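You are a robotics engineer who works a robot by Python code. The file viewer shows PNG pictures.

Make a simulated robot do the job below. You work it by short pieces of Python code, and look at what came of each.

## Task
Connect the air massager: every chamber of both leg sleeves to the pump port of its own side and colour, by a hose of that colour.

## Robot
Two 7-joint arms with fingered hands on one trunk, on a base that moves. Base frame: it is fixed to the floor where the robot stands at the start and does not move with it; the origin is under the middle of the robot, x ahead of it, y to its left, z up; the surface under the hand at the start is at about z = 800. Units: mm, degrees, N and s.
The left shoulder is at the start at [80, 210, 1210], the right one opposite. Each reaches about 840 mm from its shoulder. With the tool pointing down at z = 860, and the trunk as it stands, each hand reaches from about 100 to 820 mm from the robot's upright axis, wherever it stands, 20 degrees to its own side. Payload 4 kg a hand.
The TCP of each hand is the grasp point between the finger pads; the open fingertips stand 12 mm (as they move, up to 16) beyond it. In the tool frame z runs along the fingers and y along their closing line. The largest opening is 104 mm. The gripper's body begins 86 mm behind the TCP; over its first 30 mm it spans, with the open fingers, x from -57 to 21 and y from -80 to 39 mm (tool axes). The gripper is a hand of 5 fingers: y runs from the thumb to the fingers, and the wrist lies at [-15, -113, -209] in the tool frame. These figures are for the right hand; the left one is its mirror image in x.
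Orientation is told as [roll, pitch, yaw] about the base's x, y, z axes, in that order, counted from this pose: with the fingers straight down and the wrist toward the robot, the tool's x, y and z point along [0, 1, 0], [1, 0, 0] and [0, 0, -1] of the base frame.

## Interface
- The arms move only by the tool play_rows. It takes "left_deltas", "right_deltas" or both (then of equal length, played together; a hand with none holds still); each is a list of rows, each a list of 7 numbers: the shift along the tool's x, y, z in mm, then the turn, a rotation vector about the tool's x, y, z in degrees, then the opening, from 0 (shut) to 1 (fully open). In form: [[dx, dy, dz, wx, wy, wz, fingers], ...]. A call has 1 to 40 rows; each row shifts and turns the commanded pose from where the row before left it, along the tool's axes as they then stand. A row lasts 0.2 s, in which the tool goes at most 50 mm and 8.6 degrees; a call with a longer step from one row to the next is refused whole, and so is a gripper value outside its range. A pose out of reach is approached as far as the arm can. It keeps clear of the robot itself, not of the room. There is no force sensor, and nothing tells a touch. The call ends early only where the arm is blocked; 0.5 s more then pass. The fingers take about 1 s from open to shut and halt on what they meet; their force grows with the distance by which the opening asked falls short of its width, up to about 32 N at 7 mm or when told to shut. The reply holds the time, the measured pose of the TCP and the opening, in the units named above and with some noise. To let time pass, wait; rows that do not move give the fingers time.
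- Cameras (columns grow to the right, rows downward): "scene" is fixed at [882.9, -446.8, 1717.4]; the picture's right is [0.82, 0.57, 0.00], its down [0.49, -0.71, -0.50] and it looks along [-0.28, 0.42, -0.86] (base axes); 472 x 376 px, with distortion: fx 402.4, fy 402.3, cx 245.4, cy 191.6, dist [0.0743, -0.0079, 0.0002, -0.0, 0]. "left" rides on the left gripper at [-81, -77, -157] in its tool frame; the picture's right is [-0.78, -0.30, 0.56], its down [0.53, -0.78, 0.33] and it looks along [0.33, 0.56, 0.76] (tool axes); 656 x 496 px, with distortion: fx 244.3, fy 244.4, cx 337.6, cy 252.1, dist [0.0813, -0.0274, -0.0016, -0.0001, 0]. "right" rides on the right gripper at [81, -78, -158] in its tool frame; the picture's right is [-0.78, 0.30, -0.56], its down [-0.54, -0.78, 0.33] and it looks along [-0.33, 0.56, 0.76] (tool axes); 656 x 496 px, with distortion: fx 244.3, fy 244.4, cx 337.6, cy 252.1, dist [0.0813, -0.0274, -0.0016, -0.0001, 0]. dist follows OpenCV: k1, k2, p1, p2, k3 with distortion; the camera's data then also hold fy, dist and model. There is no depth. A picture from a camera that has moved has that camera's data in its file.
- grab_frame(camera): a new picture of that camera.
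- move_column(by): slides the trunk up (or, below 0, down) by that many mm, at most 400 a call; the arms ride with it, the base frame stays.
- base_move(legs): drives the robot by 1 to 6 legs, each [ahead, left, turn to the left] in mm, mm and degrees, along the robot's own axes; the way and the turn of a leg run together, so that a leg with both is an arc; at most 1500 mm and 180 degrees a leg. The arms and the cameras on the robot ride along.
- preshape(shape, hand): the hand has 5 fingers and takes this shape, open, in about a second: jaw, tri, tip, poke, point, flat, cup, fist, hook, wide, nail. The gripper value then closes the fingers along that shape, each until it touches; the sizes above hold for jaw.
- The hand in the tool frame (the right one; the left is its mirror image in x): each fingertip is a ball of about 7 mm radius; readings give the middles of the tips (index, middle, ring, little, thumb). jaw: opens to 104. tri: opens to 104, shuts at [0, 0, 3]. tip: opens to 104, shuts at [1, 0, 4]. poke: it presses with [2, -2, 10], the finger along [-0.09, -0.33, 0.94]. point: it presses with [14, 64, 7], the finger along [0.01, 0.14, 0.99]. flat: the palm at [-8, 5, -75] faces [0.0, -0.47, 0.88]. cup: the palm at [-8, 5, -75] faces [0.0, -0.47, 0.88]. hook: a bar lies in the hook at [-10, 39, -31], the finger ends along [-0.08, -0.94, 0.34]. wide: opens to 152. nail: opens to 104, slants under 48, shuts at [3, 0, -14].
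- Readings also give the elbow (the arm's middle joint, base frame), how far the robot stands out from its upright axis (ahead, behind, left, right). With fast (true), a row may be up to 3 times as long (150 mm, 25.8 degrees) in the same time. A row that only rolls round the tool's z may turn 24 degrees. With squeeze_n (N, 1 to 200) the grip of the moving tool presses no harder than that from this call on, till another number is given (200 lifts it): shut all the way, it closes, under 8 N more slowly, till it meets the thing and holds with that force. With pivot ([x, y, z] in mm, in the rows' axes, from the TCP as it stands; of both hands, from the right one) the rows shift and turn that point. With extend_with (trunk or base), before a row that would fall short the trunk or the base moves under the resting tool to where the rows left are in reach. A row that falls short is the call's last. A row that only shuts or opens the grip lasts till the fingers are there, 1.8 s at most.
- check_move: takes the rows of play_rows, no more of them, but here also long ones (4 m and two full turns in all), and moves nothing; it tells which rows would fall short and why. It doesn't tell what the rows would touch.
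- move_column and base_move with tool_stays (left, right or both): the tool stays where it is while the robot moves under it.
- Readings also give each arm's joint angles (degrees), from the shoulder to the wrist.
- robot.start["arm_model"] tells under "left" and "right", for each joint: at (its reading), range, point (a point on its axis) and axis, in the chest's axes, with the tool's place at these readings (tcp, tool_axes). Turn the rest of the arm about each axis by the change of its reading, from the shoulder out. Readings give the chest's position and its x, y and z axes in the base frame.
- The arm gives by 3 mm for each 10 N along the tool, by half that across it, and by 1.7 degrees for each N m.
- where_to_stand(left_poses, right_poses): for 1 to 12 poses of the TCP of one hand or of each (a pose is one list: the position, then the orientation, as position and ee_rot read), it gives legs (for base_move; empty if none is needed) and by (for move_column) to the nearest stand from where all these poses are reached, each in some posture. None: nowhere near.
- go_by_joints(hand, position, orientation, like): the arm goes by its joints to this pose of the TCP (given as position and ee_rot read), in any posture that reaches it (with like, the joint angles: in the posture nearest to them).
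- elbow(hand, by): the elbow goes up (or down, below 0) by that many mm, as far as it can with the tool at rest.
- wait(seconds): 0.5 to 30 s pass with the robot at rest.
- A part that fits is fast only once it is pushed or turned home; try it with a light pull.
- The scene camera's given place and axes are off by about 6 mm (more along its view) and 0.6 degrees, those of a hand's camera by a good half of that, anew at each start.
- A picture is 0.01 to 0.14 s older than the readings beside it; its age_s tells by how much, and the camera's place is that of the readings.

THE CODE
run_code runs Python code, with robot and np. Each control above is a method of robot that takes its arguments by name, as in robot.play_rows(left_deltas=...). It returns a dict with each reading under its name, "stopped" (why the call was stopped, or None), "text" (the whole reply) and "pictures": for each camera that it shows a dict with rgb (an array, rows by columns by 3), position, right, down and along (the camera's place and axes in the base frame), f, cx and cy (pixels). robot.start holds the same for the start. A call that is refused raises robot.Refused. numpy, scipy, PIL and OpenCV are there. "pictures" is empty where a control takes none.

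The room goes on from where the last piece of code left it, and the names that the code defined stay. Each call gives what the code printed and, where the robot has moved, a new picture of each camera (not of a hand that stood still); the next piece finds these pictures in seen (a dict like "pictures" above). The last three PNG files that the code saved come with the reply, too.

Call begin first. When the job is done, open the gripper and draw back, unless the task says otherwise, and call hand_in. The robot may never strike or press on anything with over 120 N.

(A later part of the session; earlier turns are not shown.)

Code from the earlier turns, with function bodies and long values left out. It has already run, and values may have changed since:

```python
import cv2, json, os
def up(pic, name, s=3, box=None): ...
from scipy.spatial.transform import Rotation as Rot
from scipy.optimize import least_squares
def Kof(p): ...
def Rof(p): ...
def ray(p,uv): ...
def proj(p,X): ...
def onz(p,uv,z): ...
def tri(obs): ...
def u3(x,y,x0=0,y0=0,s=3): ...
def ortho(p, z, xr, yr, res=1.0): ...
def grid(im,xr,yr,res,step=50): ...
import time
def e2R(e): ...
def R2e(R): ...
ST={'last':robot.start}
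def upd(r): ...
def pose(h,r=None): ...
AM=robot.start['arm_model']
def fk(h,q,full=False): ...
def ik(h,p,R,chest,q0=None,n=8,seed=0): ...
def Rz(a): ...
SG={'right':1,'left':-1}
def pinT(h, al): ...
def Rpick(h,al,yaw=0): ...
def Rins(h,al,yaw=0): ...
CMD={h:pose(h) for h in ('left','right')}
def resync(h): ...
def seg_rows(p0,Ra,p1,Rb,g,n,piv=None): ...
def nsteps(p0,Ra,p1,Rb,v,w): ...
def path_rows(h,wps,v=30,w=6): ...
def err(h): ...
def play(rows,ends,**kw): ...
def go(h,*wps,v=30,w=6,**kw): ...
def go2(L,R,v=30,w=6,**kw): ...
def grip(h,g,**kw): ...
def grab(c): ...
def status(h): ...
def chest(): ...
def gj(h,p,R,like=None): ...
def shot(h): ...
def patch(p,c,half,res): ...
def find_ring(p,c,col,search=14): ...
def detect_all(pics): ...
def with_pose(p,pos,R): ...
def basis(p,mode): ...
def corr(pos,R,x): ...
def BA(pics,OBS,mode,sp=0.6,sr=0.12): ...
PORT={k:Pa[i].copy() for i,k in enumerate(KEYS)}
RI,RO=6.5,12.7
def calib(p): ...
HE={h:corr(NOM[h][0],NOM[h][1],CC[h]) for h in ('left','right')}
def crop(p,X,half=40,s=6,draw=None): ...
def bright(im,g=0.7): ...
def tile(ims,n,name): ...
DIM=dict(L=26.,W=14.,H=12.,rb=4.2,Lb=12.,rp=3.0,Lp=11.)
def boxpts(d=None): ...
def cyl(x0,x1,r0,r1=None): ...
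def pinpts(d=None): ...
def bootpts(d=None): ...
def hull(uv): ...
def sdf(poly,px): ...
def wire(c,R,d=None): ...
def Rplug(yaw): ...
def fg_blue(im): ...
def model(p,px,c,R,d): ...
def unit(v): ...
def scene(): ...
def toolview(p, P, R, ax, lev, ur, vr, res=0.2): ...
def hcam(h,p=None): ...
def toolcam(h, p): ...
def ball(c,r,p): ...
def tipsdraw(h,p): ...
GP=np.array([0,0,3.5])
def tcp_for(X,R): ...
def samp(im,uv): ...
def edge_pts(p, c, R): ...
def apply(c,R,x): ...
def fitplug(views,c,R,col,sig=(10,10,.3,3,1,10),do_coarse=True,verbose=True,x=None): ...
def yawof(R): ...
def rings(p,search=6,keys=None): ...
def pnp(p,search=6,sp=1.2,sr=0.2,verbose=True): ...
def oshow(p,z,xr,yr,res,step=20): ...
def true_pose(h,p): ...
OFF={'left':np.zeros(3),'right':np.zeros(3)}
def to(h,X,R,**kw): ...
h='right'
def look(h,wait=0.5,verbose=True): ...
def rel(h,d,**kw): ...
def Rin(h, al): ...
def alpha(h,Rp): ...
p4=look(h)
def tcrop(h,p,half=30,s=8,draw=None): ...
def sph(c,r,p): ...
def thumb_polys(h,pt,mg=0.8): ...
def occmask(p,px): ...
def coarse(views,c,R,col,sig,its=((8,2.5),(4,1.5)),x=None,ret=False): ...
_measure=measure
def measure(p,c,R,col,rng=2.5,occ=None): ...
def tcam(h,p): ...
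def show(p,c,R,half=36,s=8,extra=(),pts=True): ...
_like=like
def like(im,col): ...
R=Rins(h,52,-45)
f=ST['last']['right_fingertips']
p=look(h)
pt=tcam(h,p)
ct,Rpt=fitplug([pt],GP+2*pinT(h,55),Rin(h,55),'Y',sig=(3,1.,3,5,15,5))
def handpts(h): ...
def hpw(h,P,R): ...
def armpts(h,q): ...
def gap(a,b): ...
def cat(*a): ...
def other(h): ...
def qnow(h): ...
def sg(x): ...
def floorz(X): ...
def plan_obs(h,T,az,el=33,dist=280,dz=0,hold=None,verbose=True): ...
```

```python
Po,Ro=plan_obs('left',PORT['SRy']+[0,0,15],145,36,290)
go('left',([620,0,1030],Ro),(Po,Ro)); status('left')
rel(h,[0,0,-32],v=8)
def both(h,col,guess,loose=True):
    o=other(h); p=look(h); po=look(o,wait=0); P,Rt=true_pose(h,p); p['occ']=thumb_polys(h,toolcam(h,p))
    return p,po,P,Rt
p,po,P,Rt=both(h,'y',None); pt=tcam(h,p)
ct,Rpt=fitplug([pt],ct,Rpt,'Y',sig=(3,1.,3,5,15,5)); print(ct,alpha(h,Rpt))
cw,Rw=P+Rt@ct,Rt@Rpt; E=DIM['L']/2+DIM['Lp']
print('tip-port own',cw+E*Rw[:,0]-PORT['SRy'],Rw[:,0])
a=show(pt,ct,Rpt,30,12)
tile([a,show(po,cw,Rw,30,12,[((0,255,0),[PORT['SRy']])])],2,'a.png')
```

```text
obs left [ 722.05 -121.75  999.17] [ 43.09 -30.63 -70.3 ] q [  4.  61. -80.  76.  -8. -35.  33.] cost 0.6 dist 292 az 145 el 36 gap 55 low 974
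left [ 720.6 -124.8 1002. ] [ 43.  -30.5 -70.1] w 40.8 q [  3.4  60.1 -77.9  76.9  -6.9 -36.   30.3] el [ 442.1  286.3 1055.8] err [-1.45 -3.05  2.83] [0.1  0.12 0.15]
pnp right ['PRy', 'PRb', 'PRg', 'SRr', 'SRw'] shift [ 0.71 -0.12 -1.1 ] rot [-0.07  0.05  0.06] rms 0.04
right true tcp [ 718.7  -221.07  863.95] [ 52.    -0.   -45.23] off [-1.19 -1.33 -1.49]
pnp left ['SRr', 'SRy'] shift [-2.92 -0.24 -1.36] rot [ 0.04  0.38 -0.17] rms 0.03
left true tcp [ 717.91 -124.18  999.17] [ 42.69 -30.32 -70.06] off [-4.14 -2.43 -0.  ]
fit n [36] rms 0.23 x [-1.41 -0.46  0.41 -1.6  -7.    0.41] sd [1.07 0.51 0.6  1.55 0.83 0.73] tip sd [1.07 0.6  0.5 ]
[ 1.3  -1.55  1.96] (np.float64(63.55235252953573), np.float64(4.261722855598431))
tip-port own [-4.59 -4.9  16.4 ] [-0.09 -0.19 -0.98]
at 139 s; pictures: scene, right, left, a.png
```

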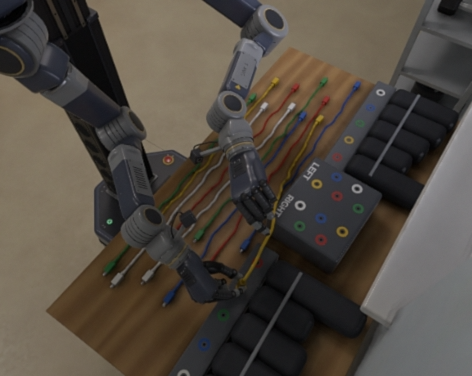

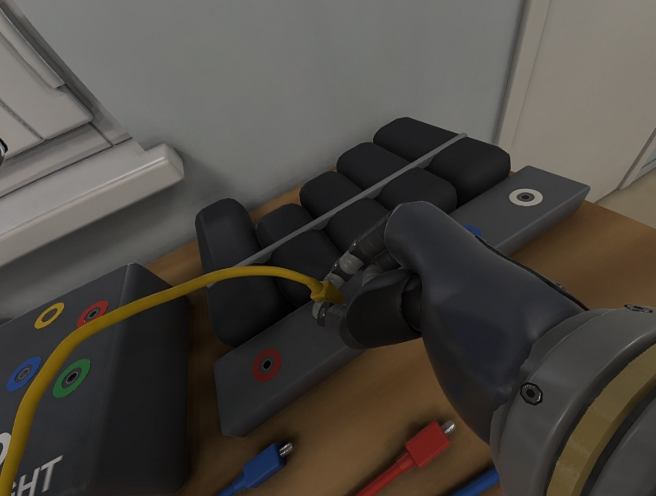

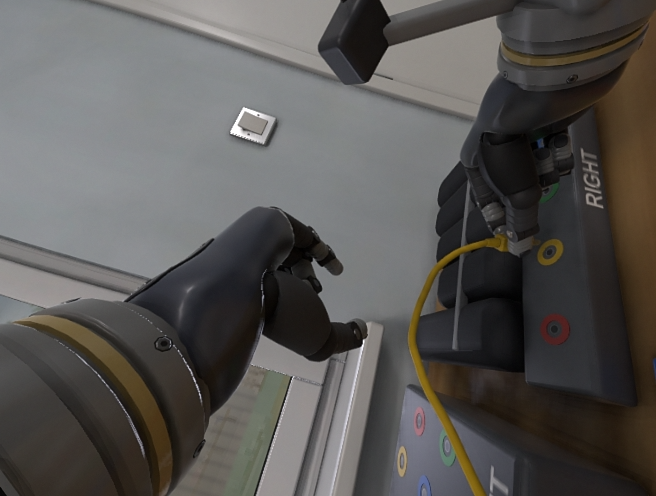

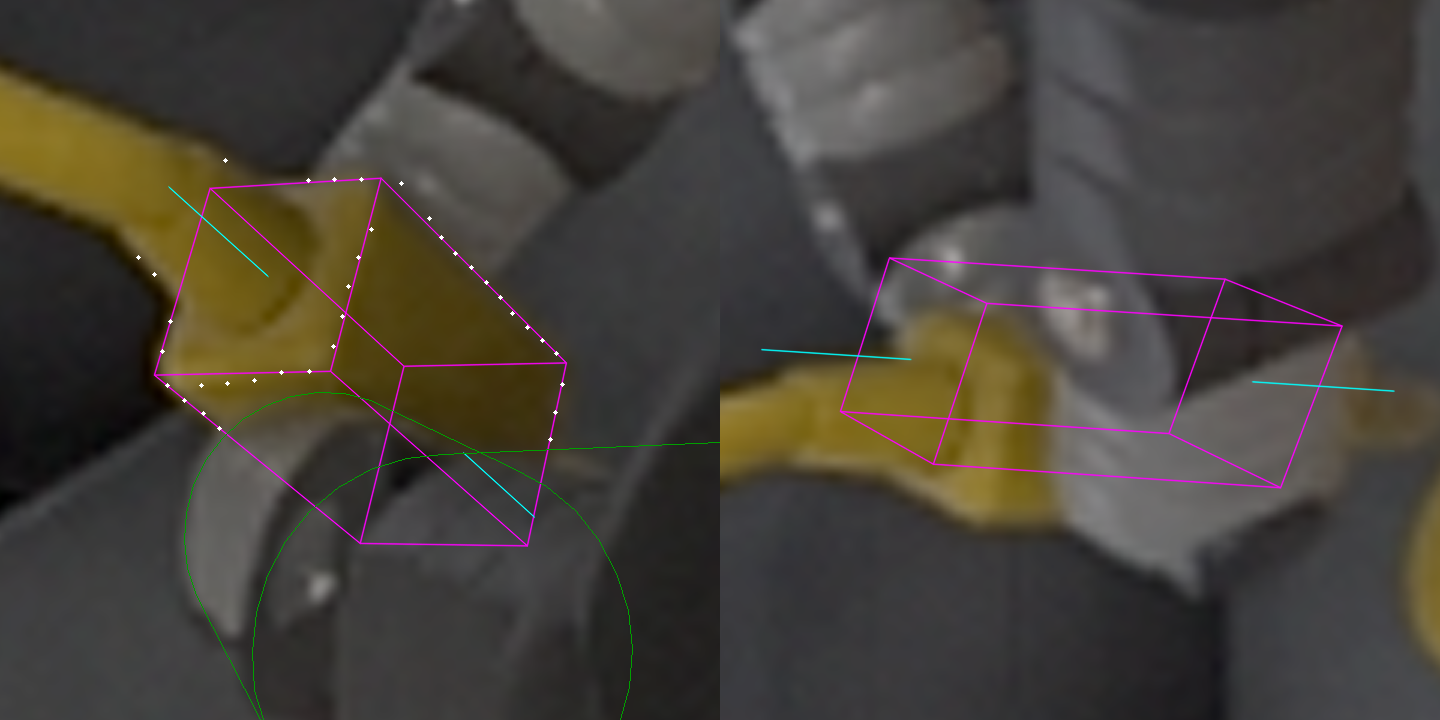

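```python
def inhand(h,col,al,p=None,c=None,R=None,verbose=False):
    p=p or hcam(h); pt=tcam(h,p); col='Y' if col=='y' else col
    c0=GP+2*pinT(h,al); R0_=Rin(h,al); sig=(3,.25,3,5,15,5)
    x=None
    if c is not None: x=np.r_[R0_.T@(c-c0),np.degrees(Rot.from_matrix(R0_.T@R).as_rotvec())]; x[1]=0
    ct,Rpt=fitplug([pt],c0,R0_,col,sig=sig,verbose=verbose,x=x)
    return ct,Rpt,pt
ps=[]
for i in range(3):
    upd(robot.wait(seconds=1)); ps.append((ST['last']['time'],grab(h)))
ims=[]
for t,p in ps:
    ct,Rpt,pt=inhand(h,'y',64,calib(p),verbose=True); print(t,ct,alpha(h,Rpt),ct+E*Rpt[:,0]); ims.append(show(pt,ct,Rpt,24,10))
po=look('left',wait=0); ims.append(show(po,P+Rt@ct,Rt@Rpt,24,10))
tile(ims,4,'a.png')
```

```text
fit n [32] rms 0.28 x [-1.48 -0.14 -1.05 -3.17 -0.72  4.52] sd [0.56 0.29 0.41 1.97 0.88 0.79] tip sd [0.56 0.43 0.46]
140.0 [-0.01 -0.14  4.67] (np.float64(64.600305520374), np.float64(4.536129651758346)) [-20.36   1.64  14.33]
fit n [35] rms 0.35 x [-1.71 -0.29 -0.88 -4.22 -0.44  4.41] sd [0.72 0.39 0.54 2.01 0.9  0.8 ] tip sd [0.72 0.51 0.53]
141.0 [ 0.12 -0.29  4.42] (np.float64(64.27319300337224), np.float64(4.4188235597975565)) [-20.18   1.46  14.2 ]
fit n [36] rms 0.44 x [-2.26 -0.28 -0.82 -5.02 -0.27  2.96] sd [0.73 0.39 0.54 2.29 0.93 0.87] tip sd [0.73 0.53 0.54]
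142.0 [ 0.59 -0.28  4.12] (np.float64(64.14042182920986), np.float64(2.97286556434924)) [-19.72   0.9   13.96]
pnp left ['SRr', 'SRy'] shift [-2.92 -0.25 -1.37] rot [ 0.04  0.38 -0.16] rms 0.03
left true tcp [ 717.91 -124.19  999.16] [ 42.69 -30.32 -70.06] off [-4.13 -2.45 -0.01]
at 142 s; pictures: scene, a.png
```

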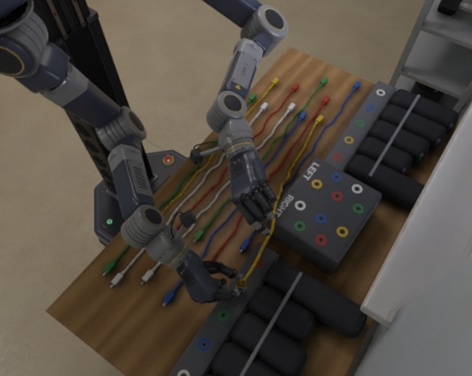

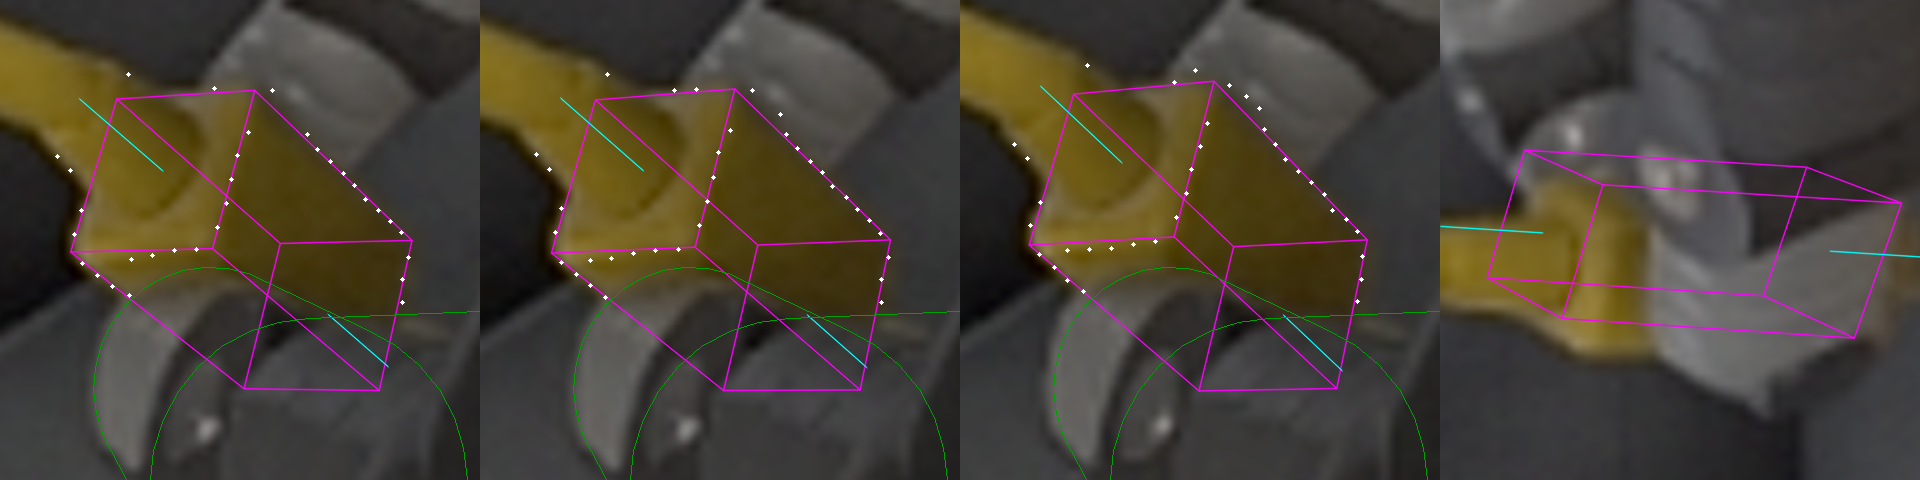

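```python
Po,Ro=plan_obs('left',PORT['SRy']+[0,0,15],90,36,290)
Po2,Ro2=plan_obs('left',PORT['SRy']+[0,0,15],100,36,300)
```

```text
obs left [ 747.51 -178.35 1014.86] [  76.17   24.87 -144.26] q [ -6.  82. -95.  35. -27.  44.  -1.] cost 0.9 dist 292 az 91 el 36 gap 55 low 988
obs left [ 735.58 -167.98 1019.3 ] [  72.1    16.39 -137.45] q [ -1.  84. -99.  47. -26.  34.  14.] cost 0.6 dist 300 az 100 el 36 gap 55 low 991
at 142 s; pictures: none, as the robot has not moved
```

```python
def path_gap(h,wps):
    o=other(h); ob=cat(hpw(o,*CMD[o]),armpts(o,qnow(o))); p,R=CMD[h]; g=1e9; low=1e9
    for p1,R1 in wps:
        p1=np.array(p1,float); rv=Rot.from_matrix(R.T@R1).as_rotvec()
        for s in np.linspace(0,1,15):
            a=hpw(h,p+(p1-p)*s,R@Rot.from_rotvec(rv*s).as_matrix()); g=min(g,gap(a,ob)); low=min(low,(a[0][:,2]-a[1]).min())
        p,R=p1,R1
    return round(g),round(low)
print(path_gap('left',[(Po2,Ro2)]))
go('left',(Po2,Ro2),v=15,w=5); status('left')
p=look(h); po=look('left',wait=0); P,Rt=true_pose(h,p)
ct,Rpt,pt=inhand(h,'y',64,p,verbose=True); print(ct,alpha(h,Rpt))
cw,Rw=P+Rt@ct,Rt@Rpt
p['occ']=pt['occ']
a=show(po,cw,Rw,26,12,[((0,255,0),[PORT['SRy']])])
c2,R2=fitplug([p,po],cw,Rw,'Y',sig=(5,5,5,5,5,5),do_coarse=False); print(Rt.T@(c2-P),alpha(h,Rt.T@R2),c2+E*R2[:,0]-PORT['SRy'])
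tile([a,show(po,c2,R2,26,12),show(p,c2,R2,26,12)],3,'a.png')
```

```text
(42, 963)
left [ 736.5 -169.2 1020. ] [  71.9   16.4 -137.6] w 40.8 q [  -1.8   88.1 -107.1   47.2  -12.4   33.     8.7] el [ 485.9  260.1 1203. ] err [ 0.92 -1.22  0.7 ] [ 0.15  0.12 -0.09]
pnp right ['PRy', 'PRb', 'PRg', 'SRr', 'SRw'] shift [ 0.73 -0.07 -1.1 ] rot [-0.08  0.05  0.07] rms 0.04
right true tcp [ 718.4  -221.41  864.03] [ 52.     0.01 -45.23] off [-1.5  -1.66 -1.41]
pnp left ['SRy'] shift [-1.47  1.3  -2.18] rot [ 0.36  0.23 -0.07] rms 0.02
left true tcp [ 735.83 -168.26 1016.1 ] [  71.47   16.43 -137.88] off [ 0.25 -0.28 -3.21]
fit n [35] rms 0.43 x [-1.78 -0.2  -0.79 -4.41 -0.96  3.32] sd [0.6  0.32 0.45 1.97 0.89 0.82] tip sd [0.6  0.47 0.48]
[ 0.14 -0.2   4.31] (np.float64(64.8274301270121), np.float64(3.3512505030727255))
fit n [35, 33] rms 0.51 x [ 3.6   2.04 -2.65  0.24 -3.24 -0.85] sd [0.17 0.12 0.08 1.64 0.53 0.7 ] tip sd [0.17 0.35 0.23]
[-1.82  1.84  8.32] (np.float64(68.12358789074504), np.float64(2.7370473527384487)) [-1.98 -6.27 10.51]
at 147 s; pictures: scene, left, a.png
```

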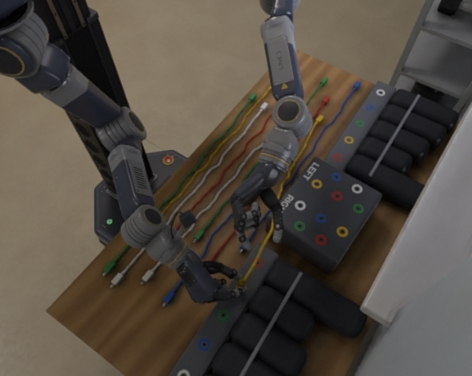

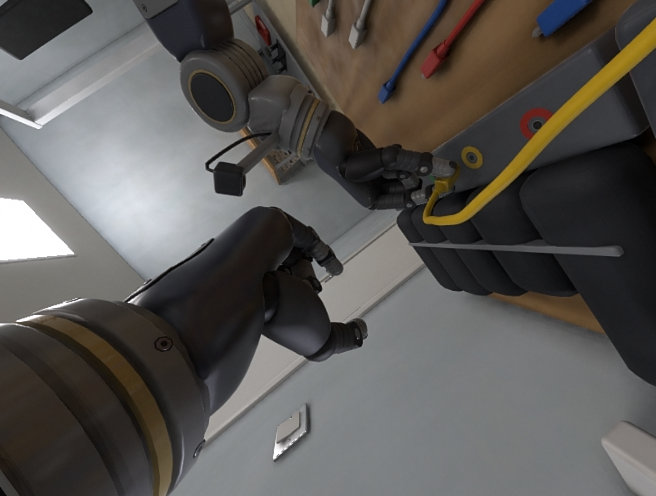

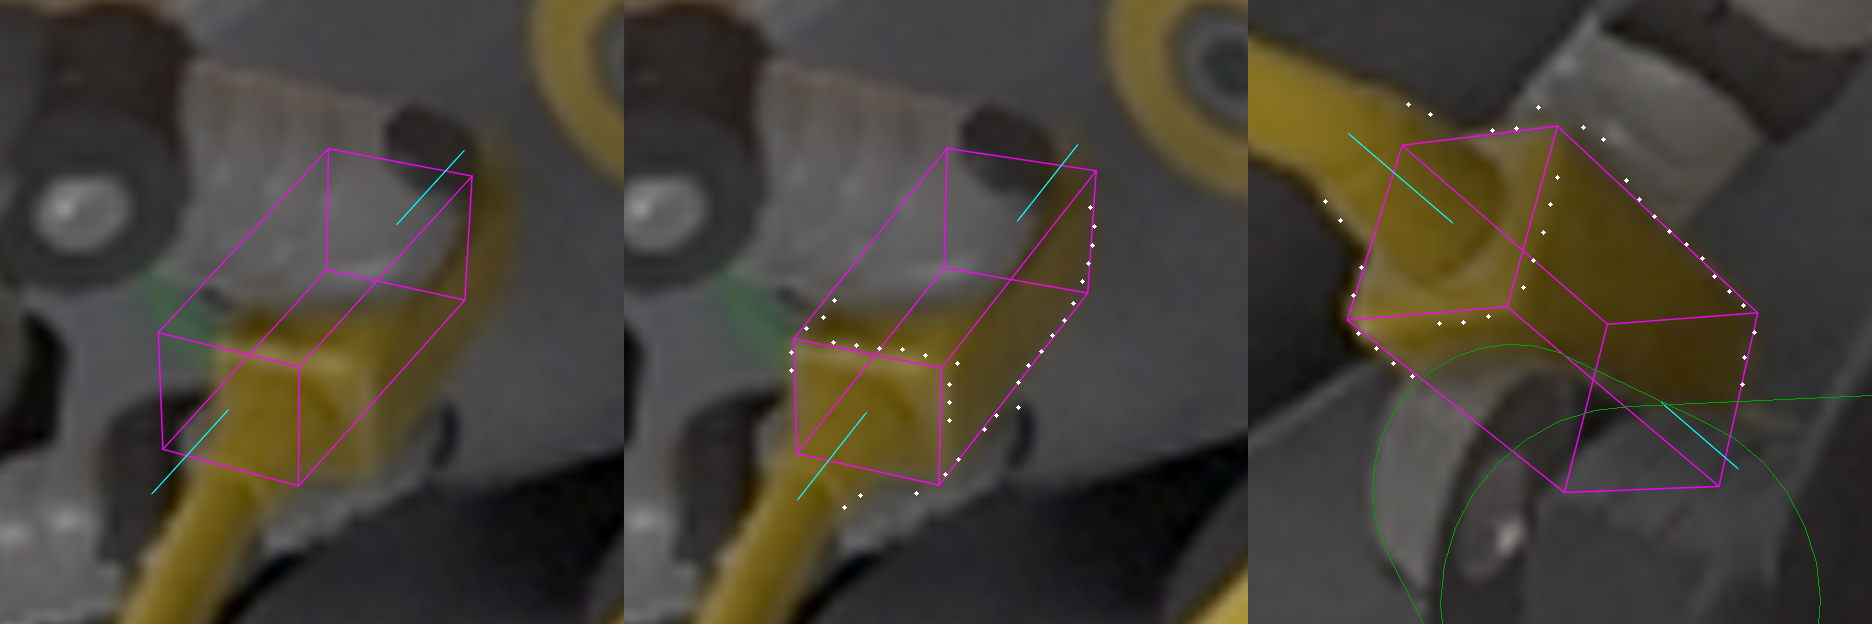

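```python
DIM.update(L=25.0,W=13.0,H=13.0); ZT=795.6; E=DIM['L']/2+DIM['Lp']
def measure(p,c,R,col,rng=2.5,occ=None):
    out=_measure(p,c,R,col,rng,(lambda uv: occmask(p,uv[None])[0]) if 'occ' in p else None)
    res=[]
    for P_,uv,n,w in out:
        if P_[0]<-DIM['L']/2-0.1: w=0.25
        elif w<1: w=0.3
        res.append((P_,uv,n,w))
    return res
c2,R2=fitplug([p,po],c2,R2,'Y',sig=(5,5,5,5,5,5),do_coarse=False); c2t=Rt.T@(c2-P); R2t=Rt.T@R2; print('two',c2t,alpha(h,R2t),c2t+E*R2t[:,0],c2+E*R2[:,0]-PORT['SRy'])
a=show(po,c2,R2,26,12);b=show(p,c2,R2,26,12)
GPH={'right':np.array([-1.6,1.7,7.0]),'left':np.array([0,0,3.5])}
def inhand(h,col,al,p=None,c=None,R=None,verbose=False):
    p=p or hcam(h); pt=tcam(h,p); col='Y' if col=='y' else col
    c0=GPH[h]+1*pinT(h,al); R0_=Rin(h,al); sig=(3,.3,3,5,15,5)
    x=None
    if c is not None: x=np.r_[R0_.T@(c-c0),np.degrees(Rot.from_matrix(R0_.T@R).as_rotvec())]
    ct,Rpt=fitplug([pt],c0,R0_,col,sig=sig,verbose=verbose,x=x)
    return ct,Rpt,pt
for q in [p]+[calib(x[1]) for x in ps]:
    ct,Rpt,pt=inhand(h,'y',64,q,verbose=False); print('one',ct,alpha(h,Rpt),ct+E*Rpt[:,0])
tile([a,b,show(pt,ct,Rpt,26,12)],3,'a.png')
```

```text
fit n [36, 35] rms 0.42 x [-0.12 -0.26  0.07  1.18  0.09 -1.49] sd [0.18 0.11 0.09 1.58 0.58 0.81] tip sd [0.18 0.39 0.25]
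two [-1.75  1.58  8.2 ] (np.float64(68.12200712513969), np.float64(1.2461937741815117)) [-22.81   2.07  16.66] [-2.64 -5.73 10.52]
one [-1.53  1.42  7.79] (np.float64(65.43440961214114), np.float64(1.8778113922997968)) [-22.16   2.17  17.22]
one [-1.58  1.36  7.99] (np.float64(65.19529174541034), np.float64(3.1303517748872425)) [-22.16   2.6   17.5 ]
one [-1.54  1.33  7.94] (np.float64(64.83153387864155), np.float64(3.1777079528548278)) [-22.05   2.59  17.58]
one [-1.15  1.46  7.88] (np.float64(65.1976464181926), np.float64(1.4245684569551798)) [-21.75   2.02  17.4 ]
at 147 s; pictures: a.png
```

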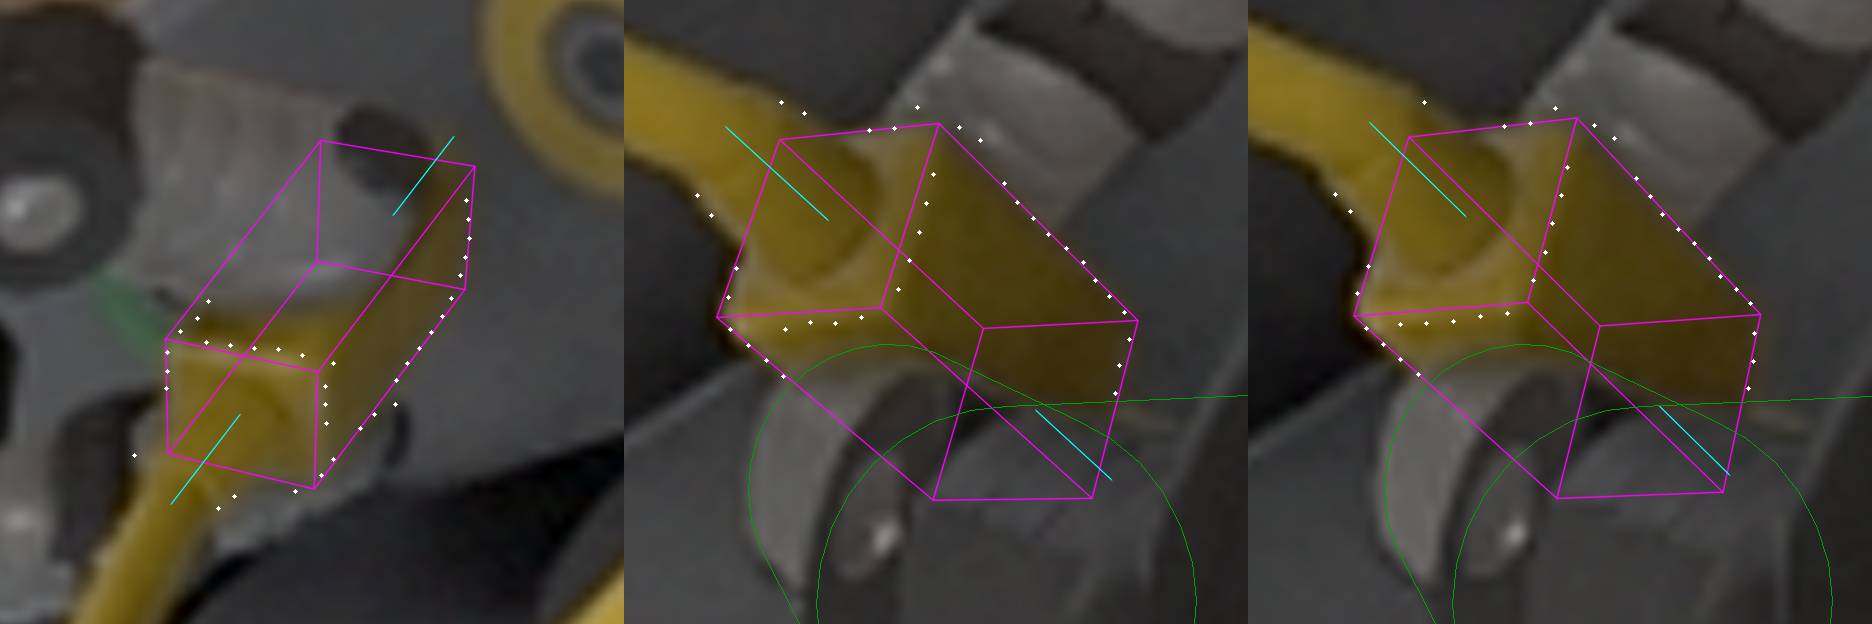

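```python
go('left',([700,-60,1060],Ro2),([620,120,1050],e2R([0,-10,-30])),([580,220,1020],e2R([-30,-10,0])),v=30,w=7); status('left')
GP=GPH['right']
def tcp_for(X,R,h='right'): return np.array(X,float)-R@GPH[h]
def to(h,X,R,**kw): return go(h,(tcp_for(X,R,h)-OFF[h],R),**kw)
R=Rins(h,55,-85)
rows,end=path_rows(h,[(tcp_for(PORT['SRy']+[0,0,40],R),R)],15,4)
print(robot.check_move(right_deltas=rows)['text'])
to(h,PORT['SRy']+[0,0,40],R,v=15,w=4); status(h)
p=look(h); P,Rt=true_pose(h,p)
ct,Rpt,pt=inhand(h,'y',64,p,verbose=True); print(ct,alpha(h,Rpt)); cw,Rw=P+Rt@ct,Rt@Rpt; print('tip-port',cw+E*Rw[:,0]-PORT['SRy'],Rw[:,0])
tile([show(pt,ct,Rpt,26,12)],1,'a.png')
```

```text
left [ 580.   218.  1021.7] [-30.1 -10.1  -0.3] w 40.8 q [ 79.2  79.2 -93.7 119.7  64.  -38.6  55.1] el [ 221.7  544.9 1157.5] err [ 0.  -2.   1.7] [-0.1  -0.1  -0.32]
every row is in reach
right fingertips at the last pose, as now bent (base frame): [[722.0, -228.0, 870.0], [665.0, -218.0, 898.0], [649.0, -218.0, 888.0], [637.0, -217.0, 881.0], [719.0, -205.0, 870.0]]
right [ 716.8 -214.7  870.1] [ 54.6  -0.2 -84.9] w 8.4 q [-56.6  64.8 113.2  85.2 -48.2  -4.5  49.8] el [ 321.    72.9 1089.4] err [-1.6   0.16 -1.92] [-0.23  0.38  0.1 ]
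pnp right ['SRr', 'SRw'] shift [-0.02  0.98 -0.02] rot [-0.1   0.    0.07] rms 0.01
right true tcp [ 717.06 -215.24  870.42] [ 54.54  -0.11 -84.93] off [-1.34 -0.38 -1.59]
fit n [39] rms 0.36 x [-2.28 -0.2  -1.32 -5.37  0.25  4.27] sd [0.64 0.35 0.5  1.74 0.96 0.82] tip sd [0.64 0.48 0.48]
[0.13 1.5  7.62] (np.float64(63.55172186453373), np.float64(4.255678627926356))
tip-port [-1.77 -0.43 18.47] [-0.15 -0.09 -0.98]
at 158 s; pictures: scene, right, left, a.png
```

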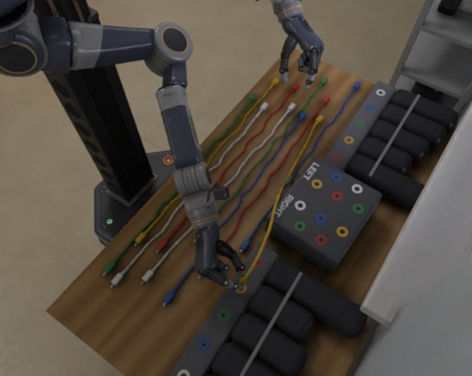

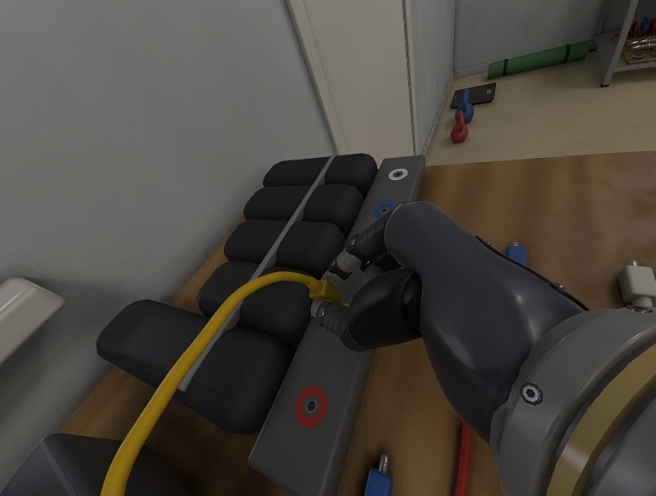

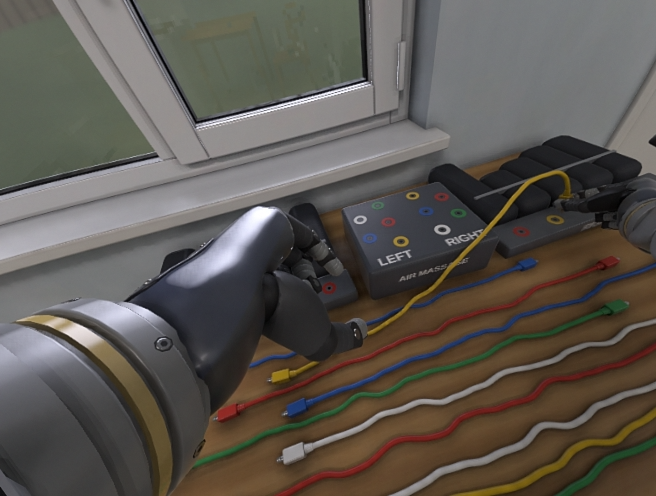

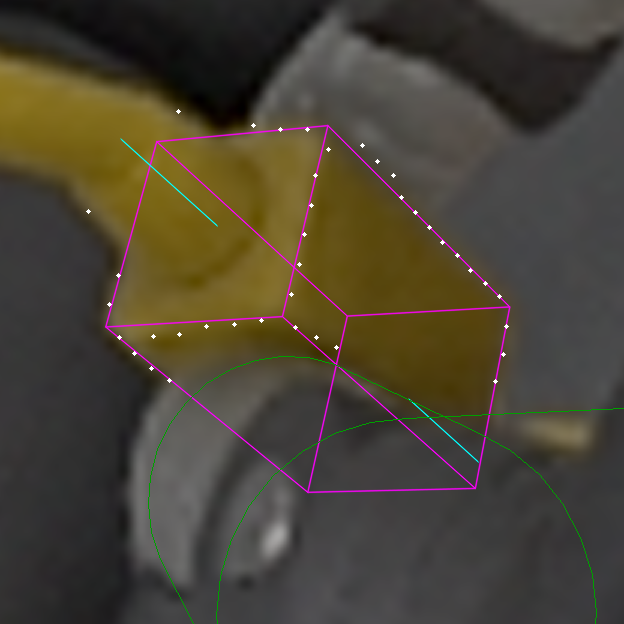

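```python
def state(h,col,key,al,verbose=True,wait=0.5):
    p=look(h,wait=wait,verbose=verbose); P,Rt=true_pose(h,p)
    ct,Rpt,pt=inhand(h,col,al,p); cw,Rw=P+Rt@ct,Rt@Rpt; d=cw+E*Rw[:,0]-PORT[key]
    print('in hand',ct,np.array(alpha(h,Rpt)),'n',[len(m[0]) for _,m in ST['fit']],'| tip-port',d,'axis',Rw[:,0],'| err',*err(h))
    return dict(p=p,pt=pt,P=P,Rt=Rt,ct=ct,Rpt=Rpt,cw=cw,Rw=Rw,d=d,al=alpha(h,Rpt)[0],img=show(pt,ct,Rpt,26,12))
def align(h,s,key,dz,dR=None,v=8,off=(0,0,0)):
    dR=np.eye(3) if dR is None else dR
    tip=s['cw']+E*s['Rw'][:,0]; want=PORT[key]+[0,0,dz]+np.array(off)
    Pn=want-dR@(tip-s['P'])
    return go(h,(CMD[h][0]+Pn-s['P'],dR@CMD[h][1]),v=v,w=2.5)
def upright(s,frac=1.0):
    a=s['Rw'][:,0]; v=np.cross(a,[0,0,-1]); return Rot.from_rotvec(v*frac).as_matrix()
s=state(h,'y','SRy',64,wait=0)
align(h,s,'SRy',4,upright(s,0.55))
Po,Ro=plan_obs('left',PORT['SRy']+[0,0,10],130,28,330); print(path_gap('left',[(Po,Ro)]))
s=state(h,'y','SRy',64); status(h)
```

```text
pnp right ['SRr', 'SRw'] shift [-0.02  0.98 -0.02] rot [-0.1   0.    0.07] rms 0.01
right true tcp [ 717.06 -215.24  870.43] [ 54.54  -0.11 -84.93] off [-1.33 -0.38 -1.59]
in hand [0.19 1.44 7.4 ] [62.83  4.32] n [39] | tip-port [-1.64 -0.38 18.61] axis [-0.14 -0.09 -0.99] | err [-1.6   0.36 -1.92] [-0.23  0.38  0.1 ]
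obs left [ 710.64  -84.89 1009.74] [ 49.08 -37.78 -97.11] q [ 21.  64. -90.  75.  15.   6.  13.] cost 1.7 dist 341 az 125 el 28 gap 54 low 972
(51, 972)
pnp right ['SRr', 'SRb', 'SRw'] shift [-0.49  0.14 -0.61] rot [-0.11  0.07  0.03] rms 0.01
right true tcp [ 716.34 -215.5   855.44] [ 59.22   2.18 -84.98] off [-1.71  0.28 -1.77]
in hand [0.7  1.61 7.14] [62.1   6.96] n [35] | tip-port [ 0.13 -0.62  4.45] axis [-0.04 -0.09 -1.  ] | err [-0.25  0.48 -0.91] [-0.26  0.31  0.02]
right [ 717.8 -215.3  856.3] [ 59.2   2.2 -84.9] w 8.6 q [-59.   56.8 110.6  83.4 -40.3  -4.9  55. ] el [ 299.5   62.1 1052.1] err [-0.25  0.48 -0.91] [-0.26  0.31  0.02]
at 160 s; pictures: scene, right
```

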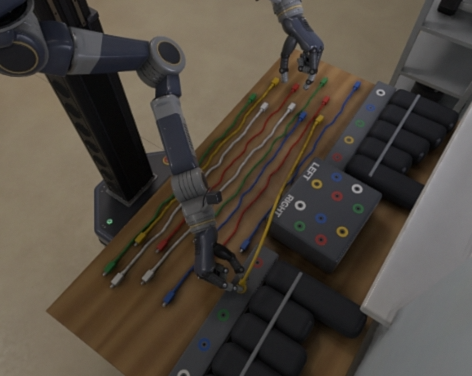

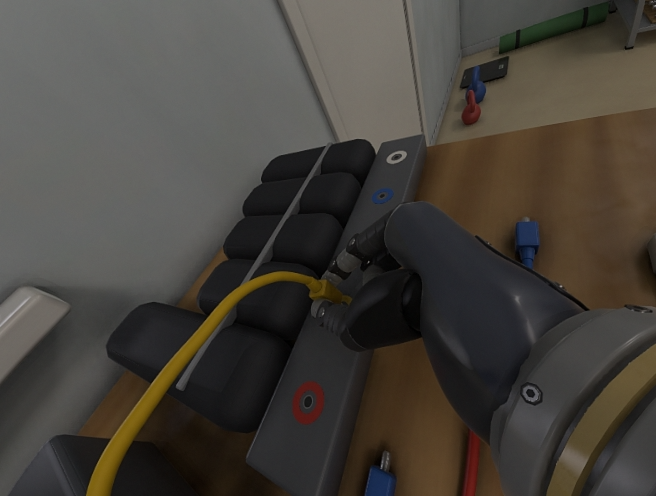

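```python
go('left',([640,60,1040],Ro),(Po,Ro),v=25,w=6); status('left')
def upcrop(p,X,half=22,s=14,draw=None):
    # crop turned so that the world's up points up
    u=proj(p,X); v=proj(p,np.array(X)+[0,0,5])-u; ang=np.degrees(np.arctan2(v[0],-v[1]))
    M=cv2.getRotationMatrix2D((float(u[0]),float(u[1])),ang,s); M[:,2]+=half*s-u
    im=cv2.warpAffine(bright(p['rgb']),M,(2*half*s,2*half*s),flags=cv2.INTER_CUBIC)
    for col,pl in draw or []:
        uv=proj(p,np.array(pl,float).reshape(-1,3))@M[:,:2].T+M[:,2]
        if len(uv)==1: cv2.drawMarker(im,tuple(int(round(a)) for a in uv[0]),col,cv2.MARKER_CROSS,9,1)
        else: cv2.polylines(im,[np.round(uv*16).astype(np.int32)],False,col,1,cv2.LINE_AA,4)
    return im
def portdraw(key):
    t=np.linspace(0,2*np.pi,33); c=PORT[key]
    return [((0,255,0),[c]),((0,255,0),c+RO*np.c_[np.cos(t),np.sin(t),0*t])]
s=state(h,'y','SRy',63); po=look('left',wait=0)
X=PORT['SRy']+[0,0,15]
tile([s['img'],upcrop(po,X,26,12),upcrop(po,X,26,12,wire(s['cw'],s['Rw'])+portdraw('SRy'))],3,'a.png')
```

```text
left [ 710.   -86.1 1012.3] [ 49.1 -37.8 -97.2] w 40.8 q [ 21.2  64.8 -90.   76.1  17.1   5.2  11.2] el [ 432.9  370.3 1082.7] err [-0.64 -1.21  2.56] [-0.02 -0.01 -0.08]
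pnp right ['SRr', 'SRb', 'SRw'] shift [ 0.78  0.8  -0.43] rot [-0.08 -0.01  0.13] rms 0.03
right true tcp [ 716.19 -216.18  855.57] [ 59.35   2.3  -84.92] off [-1.86 -0.39 -1.64]
in hand [-1.88  1.7   8.65] [77.86  0.83] n [32] | tip-port [-6.3   0.64  2.68] axis [-0.32 -0.   -0.95] | err [-0.35 -0.32 -0.21] [-0.26  0.31  0.02]
pnp left ['SRr'] shift [-1.97 -0.11 -2.4 ] rot [ 0.03  0.51 -0.11] rms 0.02
left true tcp [ 710.1   -86.34 1006.83] [ 48.49 -37.57 -97.08] off [-0.55 -1.45 -2.9 ]
at 166 s; pictures: scene, left, a.png
```

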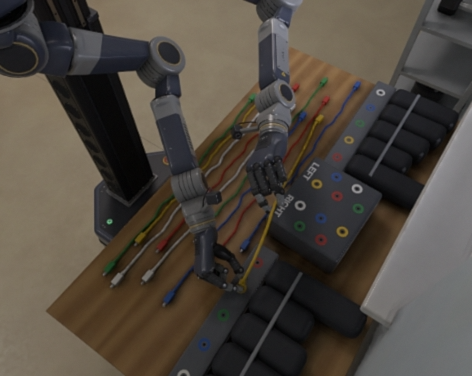

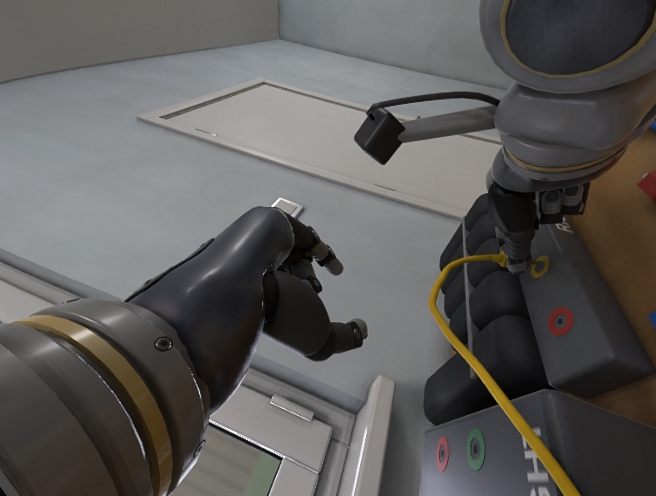

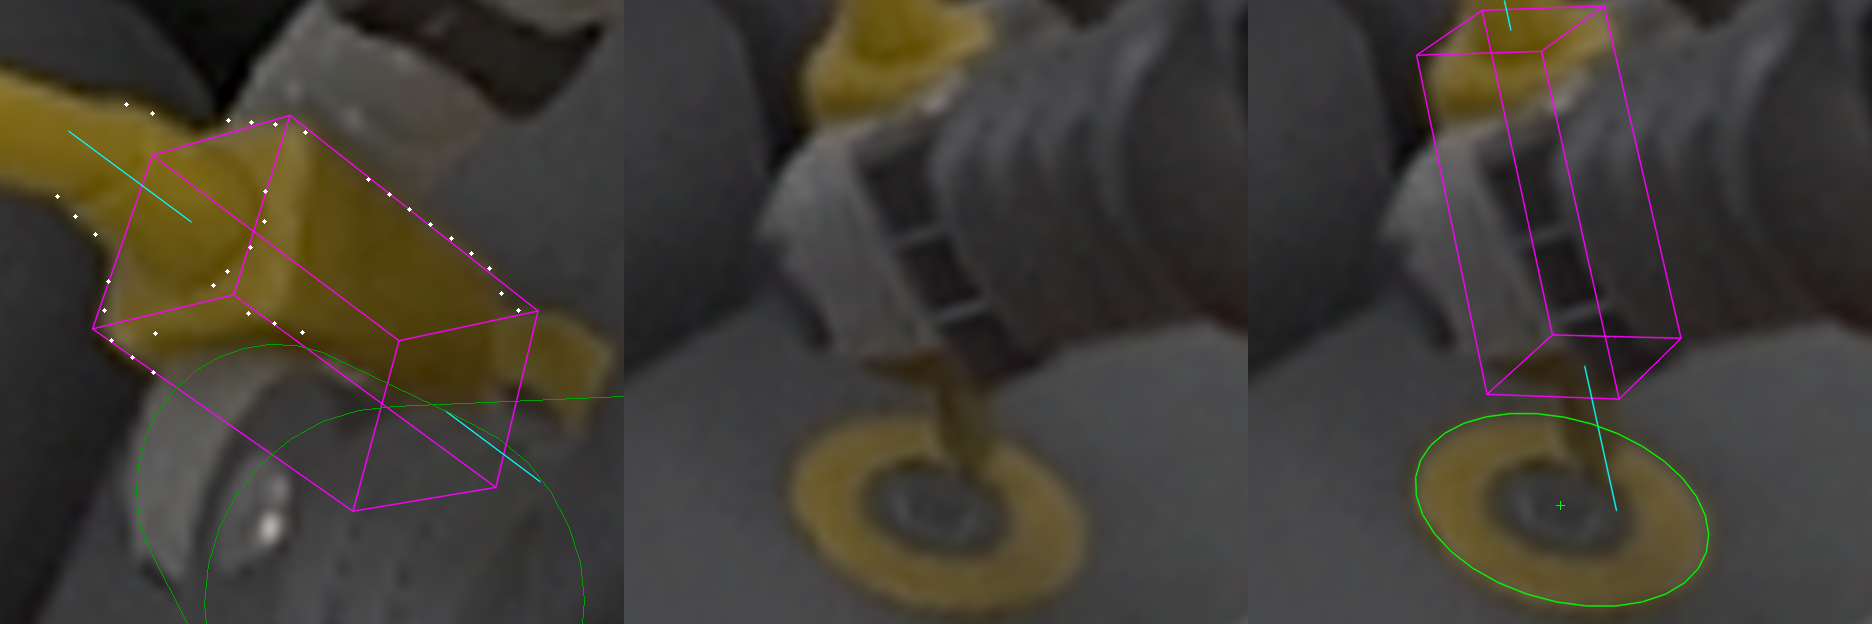

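```python
def prep(p,c,col,half=45,up_=3):
    u=proj(p,c); x0,y0=int(u[0])-half,int(u[1])-half
    M=np.array([[up_,0,-x0*up_],[0,up_,-y0*up_]],float); n=2*half*up_
    im=cv2.warpAffine(p['rgb'].astype(np.float32),M,(n,n),flags=cv2.INTER_CUBIC,borderMode=cv2.BORDER_REPLICATE)
    im=np.clip(im,0,255); lk=like(im,col).astype(np.float32)
    g=cv2.GaussianBlur(16*np.sqrt(im+4),(0,0),0.45*up_)
    gx=cv2.Sobel(g,cv2.CV_32F,1,0,ksize=3)*up_/8; gy=cv2.Sobel(g,cv2.CV_32F,0,1,ksize=3)*up_/8
    J=np.stack([(gx*gx).sum(-1),(gx*gy).sum(-1),(gy*gy).sum(-1)],-1)
    occ=np.zeros((n,n),np.uint8)
    for q in p.get('occ',[]): cv2.fillPoly(occ,[np.round((q-[x0,y0])*up_).astype(np.int32)],1)
    vis=1-cv2.GaussianBlur(occ.astype(np.float32),(0,0),2)
    return dict(F=np.dstack([J,lk,vis]).astype(np.float32),o=np.array([x0,y0]),s=up_)
def look_up(pr,uv):
    m=((uv-pr['o'])*pr['s']).astype(np.float32); return cv2.remap(pr['F'],m[...,0],m[...,1],cv2.INTER_LINEAR,borderMode=cv2.BORDER_REPLICATE)
def model_pts(p,c,R):
    P,D,S=edge_pts(p,c,R); k=S<2; P,D,S=P[k],D[k],S[k]; cam=R.T@(p['position']-c); hs=np.array([DIM['L'],DIM['W'],DIM['H']])/2
    uv=proj(p,P@R.T+c); so=sdf(hull(proj(p,bootpts(dict(DIM,Lb=22,rb=4.6))@R.T+c)),uv)
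    k=(so>0.8)|(S==0)&(cam[0]>0); P,D,S=P[k],D[k],S[k]
    P=P-0.25*np.sign(P)*(D==0)     # rounded edges
    I=[]
    for ax in range(3):
        if abs(cam[ax])>hs[ax]:
            a,b=[k for k in range(3) if k!=ax]
            for s_ in np.linspace(-.75,.75,5 if a==0 else 3):
                for t_ in np.linspace(-.65,.65,3):
                    q=np.zeros(3); q[ax]=np.sign(cam[ax])*hs[ax]; q[a]=s_*hs[a]; q[b]=t_*hs[b]; I.append(q)
    return P,D,S,np.array(I)
def score(X,c,R,vs):
    N=len(X); C=c+X[:,:3]@R.T; RR=R@Rot.from_rotvec(np.radians(X[:,3:])).as_matrix(); tot=np.zeros(N)
    for p,pr,(P,D,S,I) in vs:
        W=lambda Q: np.einsum('nij,mj->nmi',RR,Q)+C[:,None]
        uv=proj(p,W(P)); t=proj(p,W(P+D*.5))-uv; t/=np.linalg.norm(t,axis=-1,keepdims=True)+1e-9; n=np.stack([t[...,1],-t[...,0]],-1)
        n*=np.sign(((uv-proj(p,C)[:,None])*n).sum(-1))[...,None]
        F=look_up(pr,uv); gn=np.sqrt(np.clip(F[...,0]*n[...,0]**2+2*F[...,1]*n[...,0]*n[...,1]+F[...,2]*n[...,1]**2,0,None)); gt=np.sqrt(np.clip(F[...,0]+F[...,2]-gn**2,0,None))
        g=np.clip(gn-0.7*gt,0,None); e=g/(g+14); li=look_up(pr,uv-n*1.6)[...,3]; lo=look_up(pr,uv+n*1.6)[...,3]
        e=np.where(S==1,e*(0.3+0.7*li)+0.25*(li-lo),0.9*e*(0.3+0.7*np.minimum(li,lo)))
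        tot+=(e*F[...,4]+0.33*(1-F[...,4])).sum(1)
        Fi=look_up(pr,proj(p,W(I))); tot+=0.3*((Fi[...,3]-0.8)*Fi[...,4]).sum(1)
    return tot
def gfit(views,c,R,col,sig,N=500,its=22,seed=0,wp=0.5,verbose=False):
    c=np.array(c,float); sig=np.array(sig,float); rng=np.random.default_rng(seed)
    prs=[prep(p,c,col) for p in views]; best=[]
    for rep in range(3):
        mu=np.zeros(6); Cv=np.diag(sig**2); vs=[(p,pr,model_pts(p,c,R)) for p,pr in zip(views,prs)]
        for it in range(its):
            n=N*4 if it<2 else N
            if it in(6,12): vs=[(p,pr,model_pts(p,*apply(c,R,mu))) for p,pr in zip(views,prs)]
            X=rng.multivariate_normal(mu,Cv,n); sc=score(X,c,R,vs)-wp*((X/sig)**2).sum(1); k=np.argsort(-sc)[:N//12]
            mu=X[k].mean(0); Cv=1.25*np.cov(X[k].T)+np.diag((sig*0.004)**2)
        best.append((sc[k[0]]/sum(len(v[2][0]) for v in vs),mu))
    best.sort(key=lambda a:-a[0])
    if verbose: print('gfit',[(round(float(a),3),b) for a,b in best])
    ST['fit']=[]; ST['gs']=(best[0][0],float(np.abs(best[0][1]-best[1][1]).max()))
    return apply(c,R,best[0][1])
def inhand(h,col,al,p=None,verbose=False):
    p=p or hcam(h); pt=tcam(h,p); col='Y' if col=='y' else col
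    ct,Rpt=gfit([pt],GPH[h]+0.5*pinT(h,al),Rin(h,al),col,(2.5,.3,2.5,4,10,5),verbose=verbose)
    return ct,Rpt,pt
t0=time.time(); ims=[]
for q in [s['p'],p,calib(ps[0][1]),p4]:
    ct,Rpt,pt=inhand(h,'y',62,q,verbose=True); print(ct,np.array(alpha(h,Rpt)),ct+E*Rpt[:,0]); ims.append(show(pt,ct,Rpt,24,12))
    if q is s['p']:
        cw,Rw=s['P']+s['Rt']@ct,s['Rt']@Rpt; print('tip-port',cw+E*Rw[:,0]-PORT['SRy']); ims.append(upcrop(po,X,24,12,wire(cw,Rw)+portdraw('SRy')))
print(time.time()-t0); tile(ims,3,'a.png')
```

```text
gfit [(0.478, array([-0.79, -0.07, -1.51, -5.48, -2.17,  7.66])), (0.478, array([-0.78, -0.07, -1.52, -5.54, -2.17,  7.65])), (0.478, array([-0.81, -0.08, -1.5 , -5.52, -2.15,  7.65]))]
[-0.63  1.63  8.2 ] [63.81  7.75] [-20.81   4.69  18.12]
tip-port [-0.38 -1.52  2.97]
gfit [(0.527, array([-1.  , -0.03, -1.56, -4.53, -2.55,  5.54])), (0.527, array([-1.01, -0.03, -1.55, -4.54, -2.58,  5.54])), (0.527, array([-1.  , -0.04, -1.55, -4.53, -2.57,  5.51]))]
[-0.42  1.67  8.14] [64.34  5.63] [-20.78   3.89  17.92]
gfit [(0.514, array([ 0.23, -0.08, -1.11, -2.33, -3.19,  5.47])), (0.514, array([ 0.21, -0.09, -1.11, -2.35, -3.15,  5.48])), (0.514, array([ 0.23, -0.08, -1.11, -2.32, -3.18,  5.47]))]
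[-1.72  1.62  8.32] [65.09  5.53] [-22.21   3.81  17.84]
gfit [(0.535, array([ 0.28, -0.03, -1.61, -1.62, 13.11,  2.01])), (0.535, array([ 0.28, -0.03, -1.61, -1.6 , 13.11,  2.  ])), (0.535, array([ 0.27, -0.04, -1.61, -1.63, 13.12,  2.  ]))]
[-1.53  1.67  8.79] [48.85  1.81] [-18.62   2.38  23.72]
14.811103343963623
at 166 s; pictures: a.png
```

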